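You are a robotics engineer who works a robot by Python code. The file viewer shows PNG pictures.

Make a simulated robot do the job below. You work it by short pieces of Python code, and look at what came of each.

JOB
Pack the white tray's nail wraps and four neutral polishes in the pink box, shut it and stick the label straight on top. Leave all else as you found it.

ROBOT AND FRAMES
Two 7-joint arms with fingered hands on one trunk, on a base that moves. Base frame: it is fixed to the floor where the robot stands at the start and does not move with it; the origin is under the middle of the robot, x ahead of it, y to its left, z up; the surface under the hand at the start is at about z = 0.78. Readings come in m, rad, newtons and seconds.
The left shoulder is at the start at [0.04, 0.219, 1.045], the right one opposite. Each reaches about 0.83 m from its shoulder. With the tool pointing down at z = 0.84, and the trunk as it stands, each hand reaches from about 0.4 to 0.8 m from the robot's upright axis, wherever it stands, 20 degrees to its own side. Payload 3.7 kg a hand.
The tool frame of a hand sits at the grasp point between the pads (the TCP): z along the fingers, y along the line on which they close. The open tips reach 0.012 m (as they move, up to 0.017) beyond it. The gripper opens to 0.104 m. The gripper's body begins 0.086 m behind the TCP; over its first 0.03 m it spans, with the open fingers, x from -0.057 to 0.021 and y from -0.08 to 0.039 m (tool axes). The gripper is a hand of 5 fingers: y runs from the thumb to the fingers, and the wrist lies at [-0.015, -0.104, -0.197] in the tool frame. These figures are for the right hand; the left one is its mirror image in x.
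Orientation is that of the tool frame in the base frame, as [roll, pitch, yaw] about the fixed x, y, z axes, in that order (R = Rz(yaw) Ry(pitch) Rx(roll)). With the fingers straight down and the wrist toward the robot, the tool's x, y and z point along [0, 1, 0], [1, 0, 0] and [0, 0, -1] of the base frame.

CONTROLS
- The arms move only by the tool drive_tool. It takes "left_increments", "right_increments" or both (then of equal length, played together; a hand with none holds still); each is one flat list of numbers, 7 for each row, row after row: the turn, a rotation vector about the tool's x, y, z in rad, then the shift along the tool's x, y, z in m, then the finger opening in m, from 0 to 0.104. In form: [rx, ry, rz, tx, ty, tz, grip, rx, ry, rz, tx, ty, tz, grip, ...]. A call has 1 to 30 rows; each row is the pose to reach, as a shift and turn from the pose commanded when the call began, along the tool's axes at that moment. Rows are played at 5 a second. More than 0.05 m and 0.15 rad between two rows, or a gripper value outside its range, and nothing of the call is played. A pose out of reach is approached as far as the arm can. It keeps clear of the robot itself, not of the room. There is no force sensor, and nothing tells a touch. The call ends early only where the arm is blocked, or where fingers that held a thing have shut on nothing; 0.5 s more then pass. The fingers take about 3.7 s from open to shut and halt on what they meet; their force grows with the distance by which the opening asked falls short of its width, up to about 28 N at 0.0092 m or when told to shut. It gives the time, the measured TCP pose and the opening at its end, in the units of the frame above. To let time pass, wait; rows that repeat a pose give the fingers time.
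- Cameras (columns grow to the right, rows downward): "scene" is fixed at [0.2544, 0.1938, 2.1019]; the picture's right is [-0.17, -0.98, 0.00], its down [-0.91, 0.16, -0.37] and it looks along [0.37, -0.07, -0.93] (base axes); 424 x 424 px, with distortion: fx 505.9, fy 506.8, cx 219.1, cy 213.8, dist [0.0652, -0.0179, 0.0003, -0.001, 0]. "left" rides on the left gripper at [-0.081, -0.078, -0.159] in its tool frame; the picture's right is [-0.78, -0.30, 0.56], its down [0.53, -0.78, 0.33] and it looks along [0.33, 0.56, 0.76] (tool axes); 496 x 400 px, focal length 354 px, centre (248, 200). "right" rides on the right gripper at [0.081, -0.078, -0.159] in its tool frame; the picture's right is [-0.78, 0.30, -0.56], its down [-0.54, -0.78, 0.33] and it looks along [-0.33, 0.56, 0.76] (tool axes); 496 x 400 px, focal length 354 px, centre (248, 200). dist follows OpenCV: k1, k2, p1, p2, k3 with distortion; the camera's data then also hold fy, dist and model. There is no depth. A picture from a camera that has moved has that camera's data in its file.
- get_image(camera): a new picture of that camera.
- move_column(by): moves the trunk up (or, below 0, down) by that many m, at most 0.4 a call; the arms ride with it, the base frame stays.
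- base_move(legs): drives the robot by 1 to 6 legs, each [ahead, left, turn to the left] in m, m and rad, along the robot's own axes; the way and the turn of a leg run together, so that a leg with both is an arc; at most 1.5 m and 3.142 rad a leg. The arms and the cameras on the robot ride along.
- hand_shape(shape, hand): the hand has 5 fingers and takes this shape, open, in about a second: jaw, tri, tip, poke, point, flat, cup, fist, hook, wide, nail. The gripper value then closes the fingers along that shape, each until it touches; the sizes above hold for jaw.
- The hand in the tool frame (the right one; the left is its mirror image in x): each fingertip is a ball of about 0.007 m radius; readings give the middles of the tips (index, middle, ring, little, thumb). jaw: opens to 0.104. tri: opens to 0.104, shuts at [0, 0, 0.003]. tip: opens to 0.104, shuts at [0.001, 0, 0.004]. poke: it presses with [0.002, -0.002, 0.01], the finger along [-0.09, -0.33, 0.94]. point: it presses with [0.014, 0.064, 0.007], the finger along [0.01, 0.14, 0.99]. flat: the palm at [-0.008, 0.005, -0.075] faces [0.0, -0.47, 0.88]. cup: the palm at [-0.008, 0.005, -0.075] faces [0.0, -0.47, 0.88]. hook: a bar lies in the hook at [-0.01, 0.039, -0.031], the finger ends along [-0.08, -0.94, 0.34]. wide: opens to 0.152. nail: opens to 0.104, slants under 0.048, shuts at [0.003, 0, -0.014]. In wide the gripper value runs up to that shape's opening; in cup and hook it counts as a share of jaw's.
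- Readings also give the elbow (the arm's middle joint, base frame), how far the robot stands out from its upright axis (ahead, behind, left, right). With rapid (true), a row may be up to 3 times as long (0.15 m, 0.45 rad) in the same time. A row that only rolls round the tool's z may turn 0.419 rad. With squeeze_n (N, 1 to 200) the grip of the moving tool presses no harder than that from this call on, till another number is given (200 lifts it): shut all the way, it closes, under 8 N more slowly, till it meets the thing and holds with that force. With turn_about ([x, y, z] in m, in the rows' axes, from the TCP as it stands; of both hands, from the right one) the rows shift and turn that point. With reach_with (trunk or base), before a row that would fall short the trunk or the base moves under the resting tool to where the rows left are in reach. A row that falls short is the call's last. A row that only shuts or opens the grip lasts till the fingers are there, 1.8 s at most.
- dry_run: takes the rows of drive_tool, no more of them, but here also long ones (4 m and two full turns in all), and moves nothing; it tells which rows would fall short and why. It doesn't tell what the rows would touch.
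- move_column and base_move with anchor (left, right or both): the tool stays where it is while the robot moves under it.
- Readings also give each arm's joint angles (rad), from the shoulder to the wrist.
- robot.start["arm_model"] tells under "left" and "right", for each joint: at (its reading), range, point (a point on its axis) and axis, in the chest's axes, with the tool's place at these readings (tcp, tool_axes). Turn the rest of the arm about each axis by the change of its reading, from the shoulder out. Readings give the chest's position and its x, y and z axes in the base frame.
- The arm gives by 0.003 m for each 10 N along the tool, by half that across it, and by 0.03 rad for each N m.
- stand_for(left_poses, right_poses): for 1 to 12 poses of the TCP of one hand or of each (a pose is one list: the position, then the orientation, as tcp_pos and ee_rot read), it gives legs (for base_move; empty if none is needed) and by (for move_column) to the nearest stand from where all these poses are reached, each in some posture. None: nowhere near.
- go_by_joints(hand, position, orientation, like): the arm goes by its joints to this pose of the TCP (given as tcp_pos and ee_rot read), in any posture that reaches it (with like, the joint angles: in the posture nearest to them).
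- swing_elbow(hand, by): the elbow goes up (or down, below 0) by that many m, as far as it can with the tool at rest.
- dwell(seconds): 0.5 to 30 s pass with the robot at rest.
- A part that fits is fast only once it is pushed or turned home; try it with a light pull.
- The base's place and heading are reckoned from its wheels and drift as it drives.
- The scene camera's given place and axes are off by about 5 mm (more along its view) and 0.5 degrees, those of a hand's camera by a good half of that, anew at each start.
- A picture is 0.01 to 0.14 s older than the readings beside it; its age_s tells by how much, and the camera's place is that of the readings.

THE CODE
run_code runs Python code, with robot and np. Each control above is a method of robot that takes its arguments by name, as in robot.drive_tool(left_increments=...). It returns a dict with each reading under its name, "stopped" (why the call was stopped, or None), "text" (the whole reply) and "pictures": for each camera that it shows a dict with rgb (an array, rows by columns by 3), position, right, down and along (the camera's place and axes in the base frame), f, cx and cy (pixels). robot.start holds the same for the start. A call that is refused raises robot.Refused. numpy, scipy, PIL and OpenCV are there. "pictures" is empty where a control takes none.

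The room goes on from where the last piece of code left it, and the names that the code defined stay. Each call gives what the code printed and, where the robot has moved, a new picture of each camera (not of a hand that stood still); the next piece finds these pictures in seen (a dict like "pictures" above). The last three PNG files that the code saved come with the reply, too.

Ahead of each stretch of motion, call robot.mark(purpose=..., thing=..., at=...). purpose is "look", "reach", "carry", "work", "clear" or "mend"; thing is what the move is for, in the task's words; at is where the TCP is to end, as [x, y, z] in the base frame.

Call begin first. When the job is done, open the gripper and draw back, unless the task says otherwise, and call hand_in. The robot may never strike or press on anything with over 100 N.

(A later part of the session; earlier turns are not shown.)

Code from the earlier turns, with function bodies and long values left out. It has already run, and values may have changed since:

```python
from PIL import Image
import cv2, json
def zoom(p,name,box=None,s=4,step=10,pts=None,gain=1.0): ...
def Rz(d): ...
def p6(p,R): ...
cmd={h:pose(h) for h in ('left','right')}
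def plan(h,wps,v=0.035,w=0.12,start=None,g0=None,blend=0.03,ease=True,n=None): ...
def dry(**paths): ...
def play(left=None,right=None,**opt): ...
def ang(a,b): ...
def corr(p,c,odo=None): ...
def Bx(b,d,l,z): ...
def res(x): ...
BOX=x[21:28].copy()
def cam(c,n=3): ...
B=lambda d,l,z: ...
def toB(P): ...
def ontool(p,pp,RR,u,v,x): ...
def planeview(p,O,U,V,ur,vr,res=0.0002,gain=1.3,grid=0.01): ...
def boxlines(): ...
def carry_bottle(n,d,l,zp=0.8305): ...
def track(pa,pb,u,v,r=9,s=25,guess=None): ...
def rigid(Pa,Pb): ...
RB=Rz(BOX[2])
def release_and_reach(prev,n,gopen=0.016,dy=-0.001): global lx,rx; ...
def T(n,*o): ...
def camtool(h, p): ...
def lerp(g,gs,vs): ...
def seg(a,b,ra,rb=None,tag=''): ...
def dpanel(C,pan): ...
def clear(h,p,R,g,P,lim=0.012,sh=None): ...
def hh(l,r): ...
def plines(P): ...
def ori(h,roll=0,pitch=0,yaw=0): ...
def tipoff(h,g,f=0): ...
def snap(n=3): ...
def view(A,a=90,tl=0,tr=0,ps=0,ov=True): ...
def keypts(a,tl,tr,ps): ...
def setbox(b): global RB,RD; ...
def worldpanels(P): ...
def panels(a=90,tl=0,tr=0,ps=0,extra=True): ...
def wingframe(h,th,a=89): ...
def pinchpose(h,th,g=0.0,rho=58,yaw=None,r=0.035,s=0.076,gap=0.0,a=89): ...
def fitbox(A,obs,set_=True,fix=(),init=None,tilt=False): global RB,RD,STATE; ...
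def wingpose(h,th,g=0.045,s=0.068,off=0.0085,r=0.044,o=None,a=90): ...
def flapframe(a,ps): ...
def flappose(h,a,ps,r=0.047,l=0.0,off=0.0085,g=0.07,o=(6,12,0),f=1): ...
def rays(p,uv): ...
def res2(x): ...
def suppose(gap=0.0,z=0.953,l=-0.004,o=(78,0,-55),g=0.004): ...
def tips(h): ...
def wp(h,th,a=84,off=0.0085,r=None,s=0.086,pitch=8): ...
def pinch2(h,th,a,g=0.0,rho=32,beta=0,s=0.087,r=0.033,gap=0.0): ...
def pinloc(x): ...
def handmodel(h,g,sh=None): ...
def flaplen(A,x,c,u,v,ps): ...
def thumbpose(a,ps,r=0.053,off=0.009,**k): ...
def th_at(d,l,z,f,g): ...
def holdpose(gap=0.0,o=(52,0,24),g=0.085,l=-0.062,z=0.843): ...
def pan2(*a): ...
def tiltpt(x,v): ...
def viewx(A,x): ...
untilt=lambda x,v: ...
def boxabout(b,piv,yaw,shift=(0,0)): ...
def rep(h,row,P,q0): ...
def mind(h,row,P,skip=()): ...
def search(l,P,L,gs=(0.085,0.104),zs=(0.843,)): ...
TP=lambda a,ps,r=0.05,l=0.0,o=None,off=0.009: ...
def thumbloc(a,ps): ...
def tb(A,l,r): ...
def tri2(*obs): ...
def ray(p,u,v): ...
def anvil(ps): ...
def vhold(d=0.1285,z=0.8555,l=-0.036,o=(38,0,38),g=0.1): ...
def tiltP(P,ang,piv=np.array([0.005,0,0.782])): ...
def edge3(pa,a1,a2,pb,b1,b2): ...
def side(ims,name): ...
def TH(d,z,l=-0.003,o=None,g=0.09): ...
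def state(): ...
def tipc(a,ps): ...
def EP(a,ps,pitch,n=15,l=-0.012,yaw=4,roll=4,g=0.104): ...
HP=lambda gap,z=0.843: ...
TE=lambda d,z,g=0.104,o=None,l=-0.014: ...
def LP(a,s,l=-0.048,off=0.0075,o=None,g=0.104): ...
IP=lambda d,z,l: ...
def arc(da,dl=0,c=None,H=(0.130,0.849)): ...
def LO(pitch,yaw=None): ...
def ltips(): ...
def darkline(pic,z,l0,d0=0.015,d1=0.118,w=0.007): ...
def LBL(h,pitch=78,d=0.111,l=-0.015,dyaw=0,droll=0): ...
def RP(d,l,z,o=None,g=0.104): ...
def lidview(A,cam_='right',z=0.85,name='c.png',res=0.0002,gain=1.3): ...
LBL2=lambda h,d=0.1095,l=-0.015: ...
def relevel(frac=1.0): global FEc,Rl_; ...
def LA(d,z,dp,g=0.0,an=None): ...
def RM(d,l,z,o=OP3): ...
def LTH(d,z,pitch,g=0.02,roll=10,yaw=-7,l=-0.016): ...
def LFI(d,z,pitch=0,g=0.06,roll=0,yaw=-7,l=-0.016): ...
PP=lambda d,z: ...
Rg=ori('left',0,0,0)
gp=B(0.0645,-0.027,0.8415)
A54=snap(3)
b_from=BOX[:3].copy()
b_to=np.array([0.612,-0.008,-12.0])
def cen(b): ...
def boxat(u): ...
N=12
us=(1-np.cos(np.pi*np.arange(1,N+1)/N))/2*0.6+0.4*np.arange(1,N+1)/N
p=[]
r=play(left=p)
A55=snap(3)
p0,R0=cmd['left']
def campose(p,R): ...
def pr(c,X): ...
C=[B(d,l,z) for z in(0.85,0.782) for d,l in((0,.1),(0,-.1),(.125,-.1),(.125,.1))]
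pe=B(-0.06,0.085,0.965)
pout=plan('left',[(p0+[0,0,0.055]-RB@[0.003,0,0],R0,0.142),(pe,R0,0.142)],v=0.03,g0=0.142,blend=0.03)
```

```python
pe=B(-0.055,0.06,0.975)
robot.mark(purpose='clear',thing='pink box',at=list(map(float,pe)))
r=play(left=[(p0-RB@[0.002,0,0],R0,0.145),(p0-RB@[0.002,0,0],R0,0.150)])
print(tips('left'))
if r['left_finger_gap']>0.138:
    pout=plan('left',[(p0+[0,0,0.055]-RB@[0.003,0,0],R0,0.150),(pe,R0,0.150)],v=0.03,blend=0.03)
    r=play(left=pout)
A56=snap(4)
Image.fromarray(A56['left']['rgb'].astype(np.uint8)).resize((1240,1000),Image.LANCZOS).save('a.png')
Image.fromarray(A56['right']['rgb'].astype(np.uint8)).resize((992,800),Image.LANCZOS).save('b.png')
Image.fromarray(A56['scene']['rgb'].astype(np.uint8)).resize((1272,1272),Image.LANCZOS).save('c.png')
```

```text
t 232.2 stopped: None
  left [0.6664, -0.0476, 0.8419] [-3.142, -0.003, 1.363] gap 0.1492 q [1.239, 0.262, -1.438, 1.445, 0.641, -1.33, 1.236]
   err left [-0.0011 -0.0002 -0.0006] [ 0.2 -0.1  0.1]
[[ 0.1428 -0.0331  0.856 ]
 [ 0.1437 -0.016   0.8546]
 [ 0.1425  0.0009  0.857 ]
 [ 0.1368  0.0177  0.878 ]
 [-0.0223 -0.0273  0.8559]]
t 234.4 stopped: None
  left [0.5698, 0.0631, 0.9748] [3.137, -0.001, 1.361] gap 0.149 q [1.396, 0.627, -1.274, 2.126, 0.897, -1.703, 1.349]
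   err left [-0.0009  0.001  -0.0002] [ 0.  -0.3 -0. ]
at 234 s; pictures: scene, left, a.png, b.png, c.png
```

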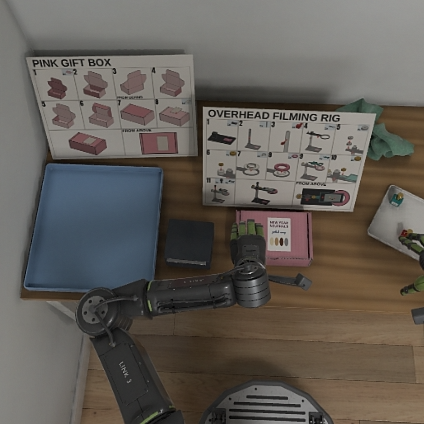

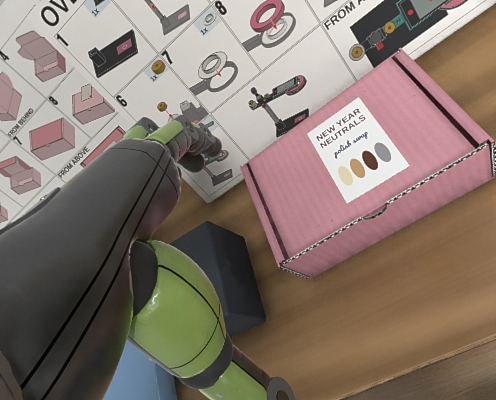

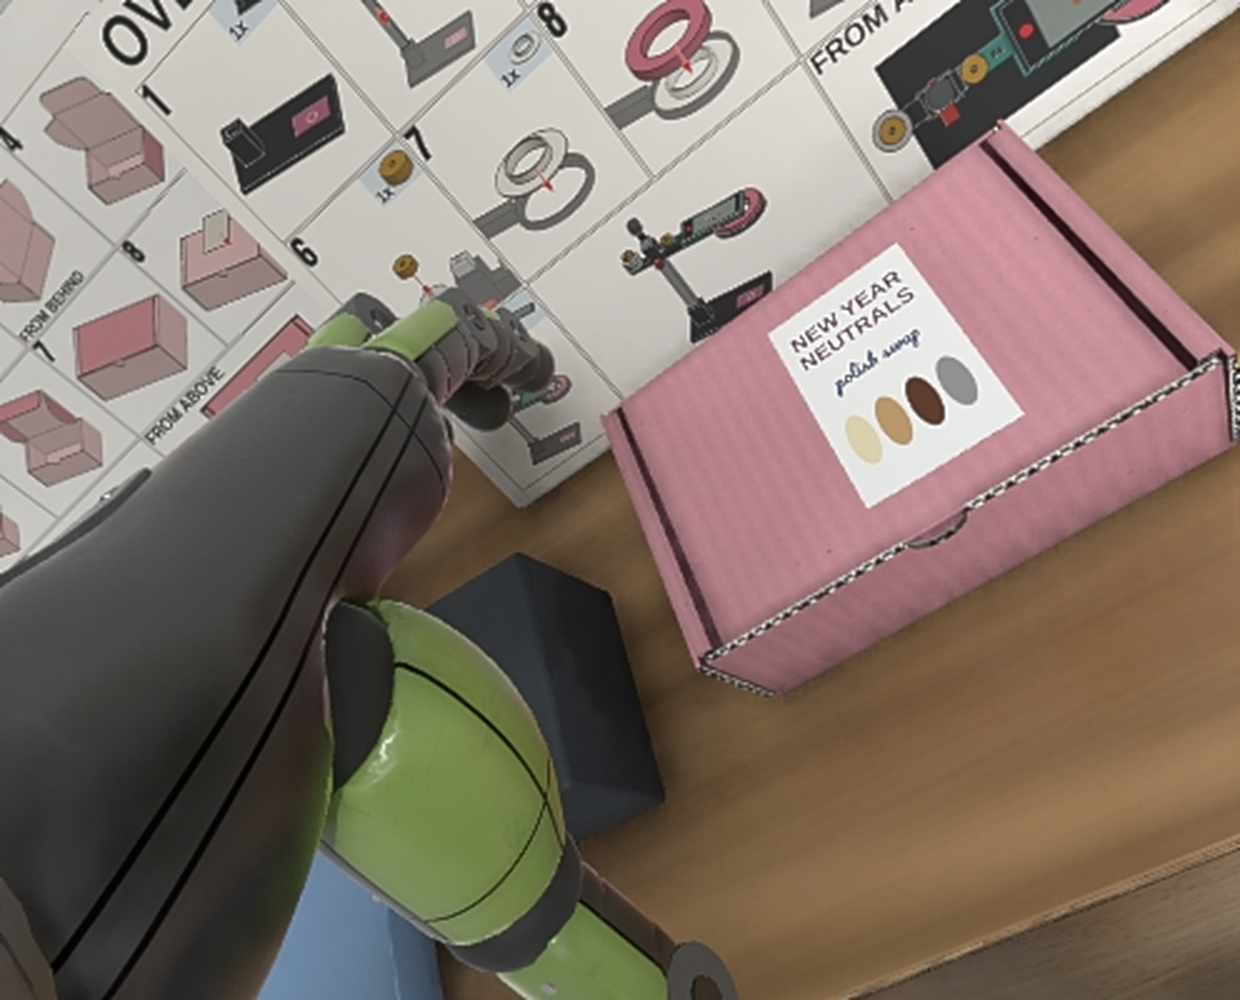

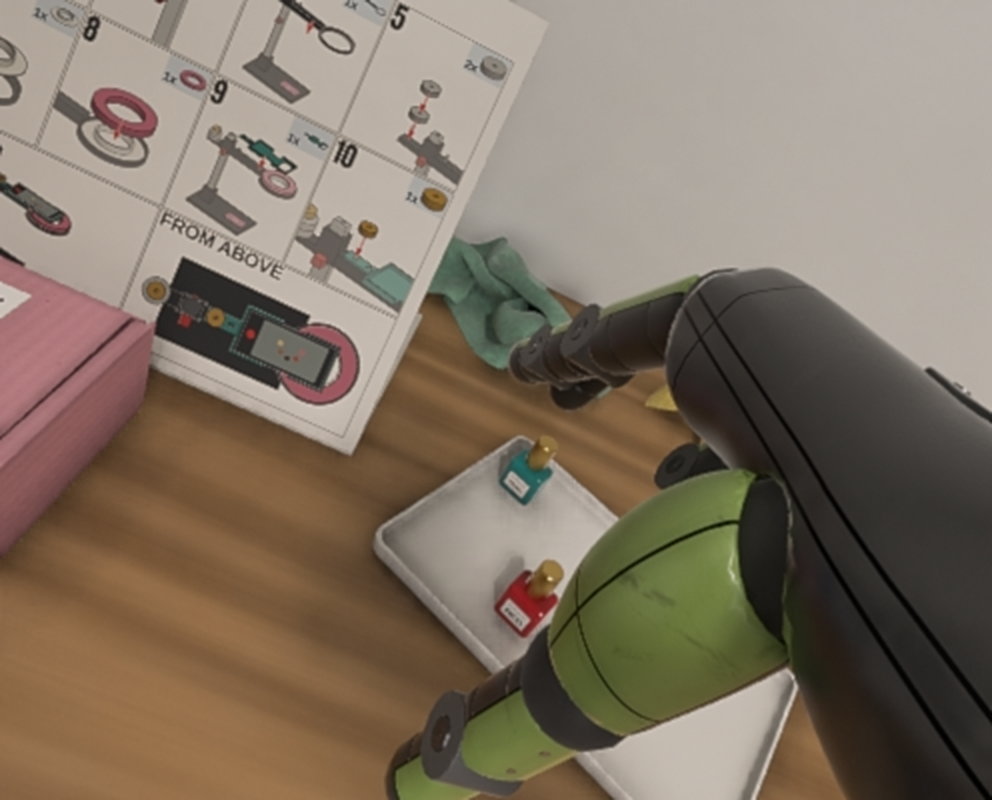

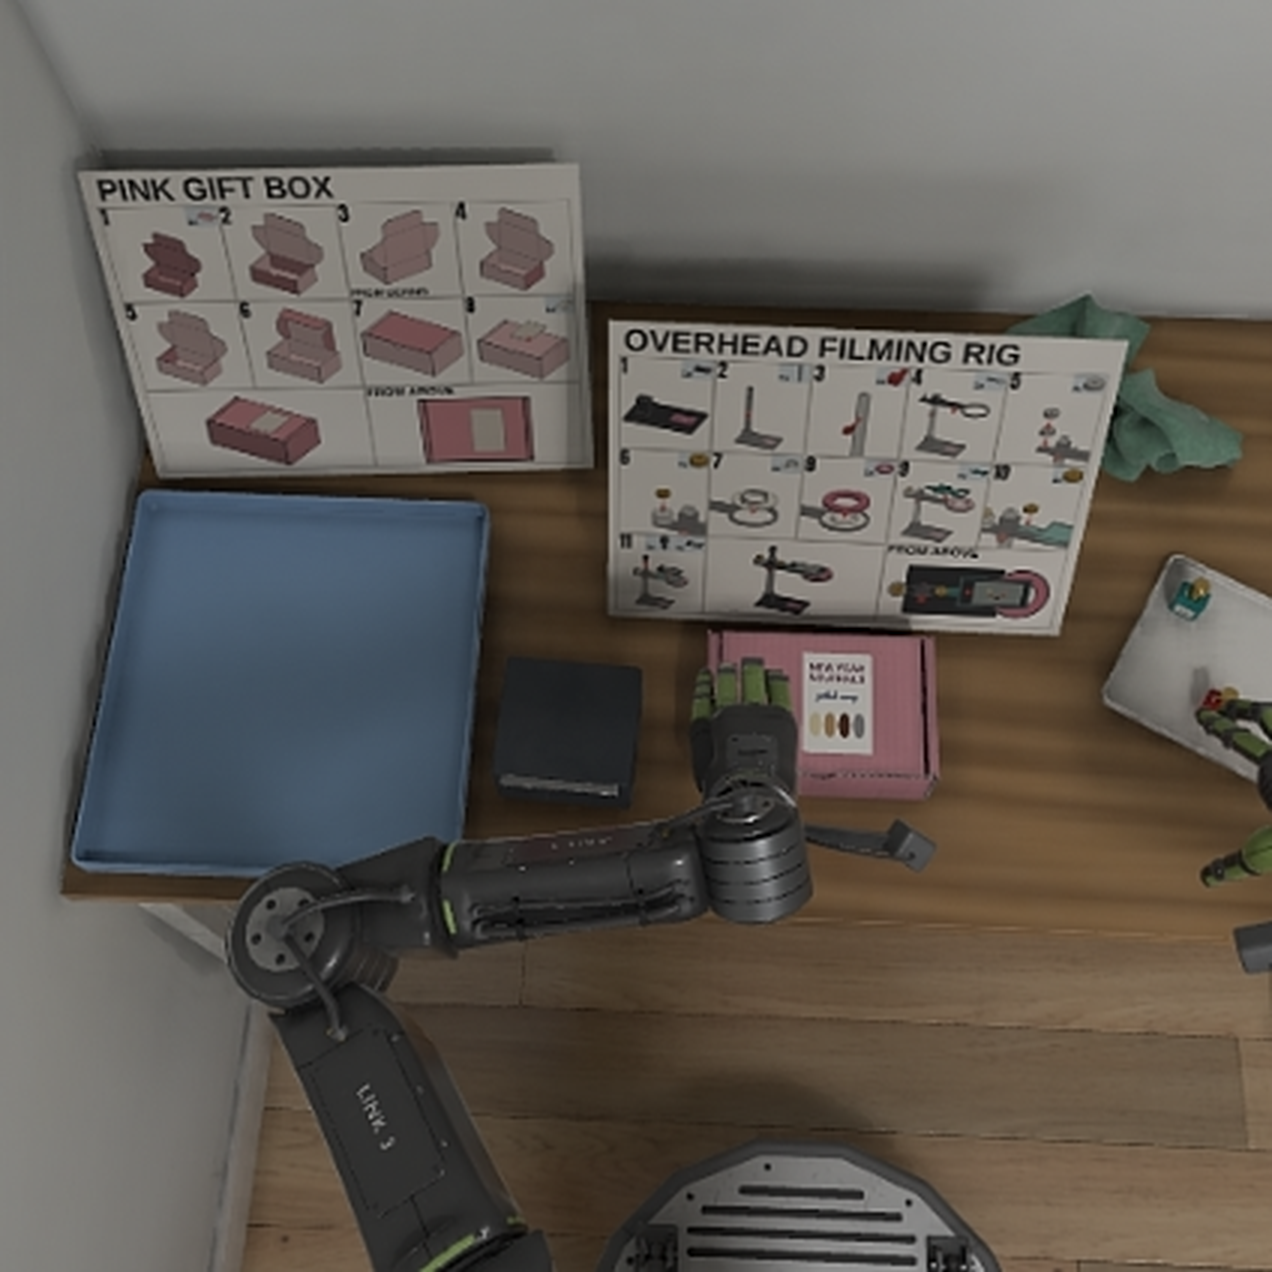

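```python
lidview(A56,'left',z=0.849,name='a.png',gain=1.1)
im=np.array(Image.open('a.png')).astype(int)
m=((im[...,1]>190)&(np.abs(im[...,0]-im[...,1])<25)).astype(np.uint8); m[:140]=0
cs,_=cv2.findContours(m,cv2.RETR_EXTERNAL,cv2.CHAIN_APPROX_NONE); c=max(cs,key=cv2.contourArea); print('label',cv2.minAreaRect(c))
c=c[:,0]; x0,y0=c.min(0); x1,y1=c.max(0)
for nm,s in (('L',c[:,0]<x0+20),('R',c[:,0]>x1-20)):
    q=c[s&(c[:,1]>y0+30)&(c[:,1]<y1-30)]; print(nm,np.degrees(np.arctan(np.polyfit(q[:,1],q[:,0],1)[0])))
print('lid edges',darkline(A56['left'],0.849,-0.088,0.012,0.11),darkline(A56['left'],0.849,0.088,0.012,0.11))
s0=robot.start['pictures']['scene']['rgb']
Image.fromarray(np.hstack([s0,A56['scene']['rgb']]).astype(np.uint8)).resize((1696,848),Image.LANCZOS).save('b.png')
zoom(A56['left'],'c.png',(230,35,496,290),4.5,0)
```

```text
label ((623.584716796875, 431.12713623046875), (301.7940368652344, 463.51580810546875), 0.2640339732170105)
L -0.1567535431875105
R -0.4823310295811499
lid edges (np.float64(-0.19), np.float64(-0.0906)) (np.float64(0.48), np.float64(0.0886))
at 234 s; pictures: a.png, b.png, c.png
```

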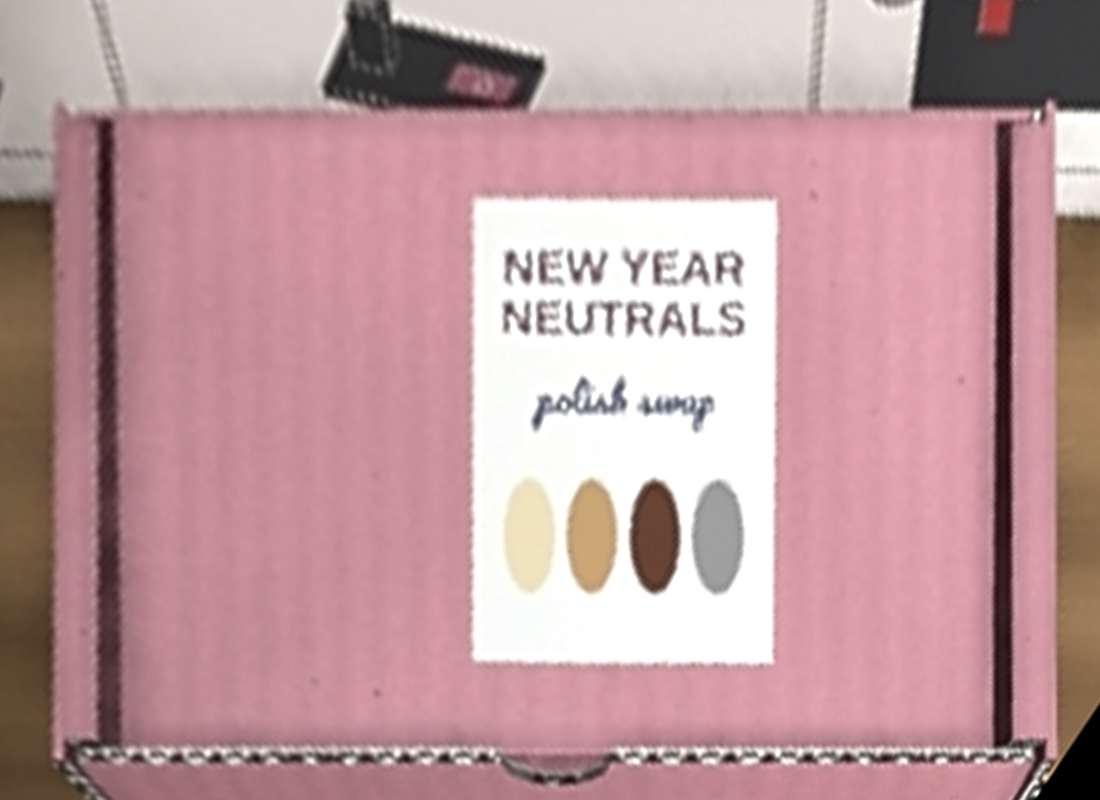

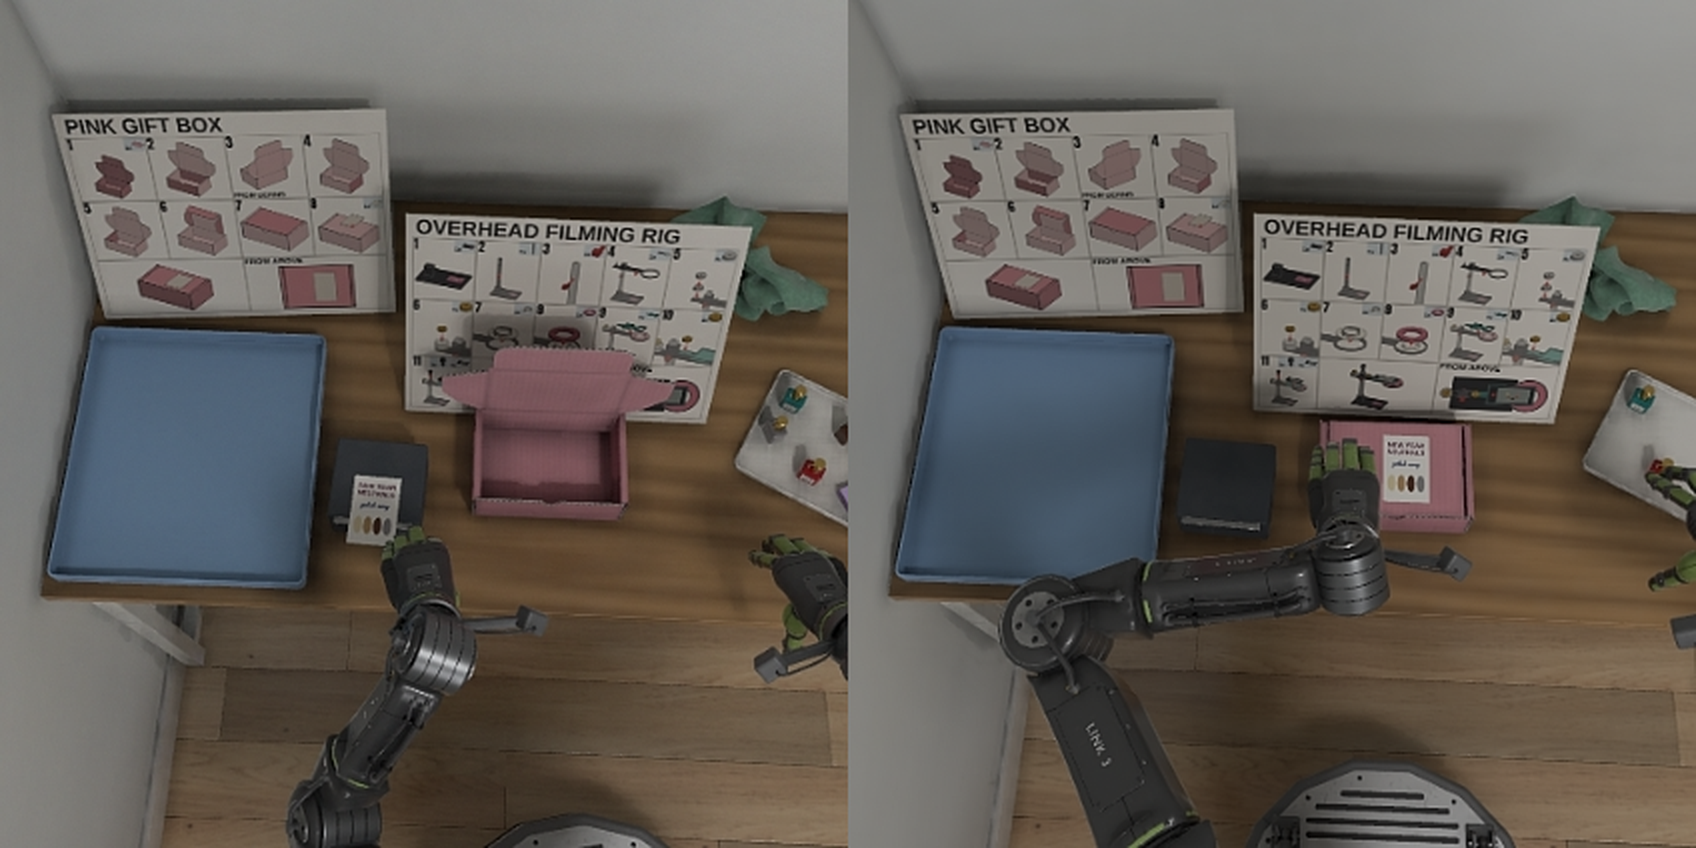

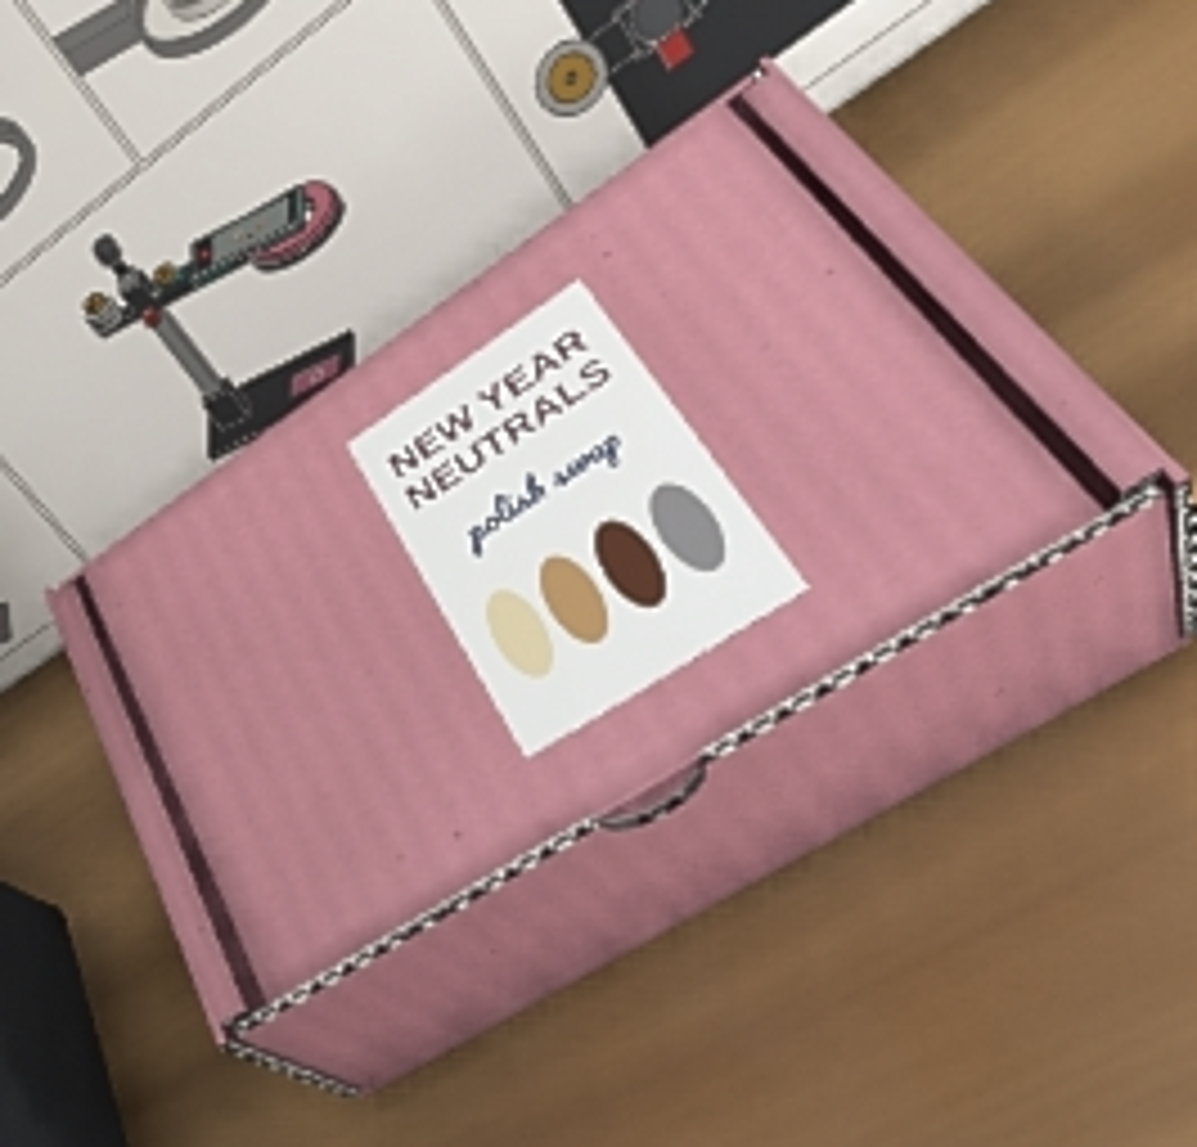

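Request:
hand_in()

```text
Handed in.
```

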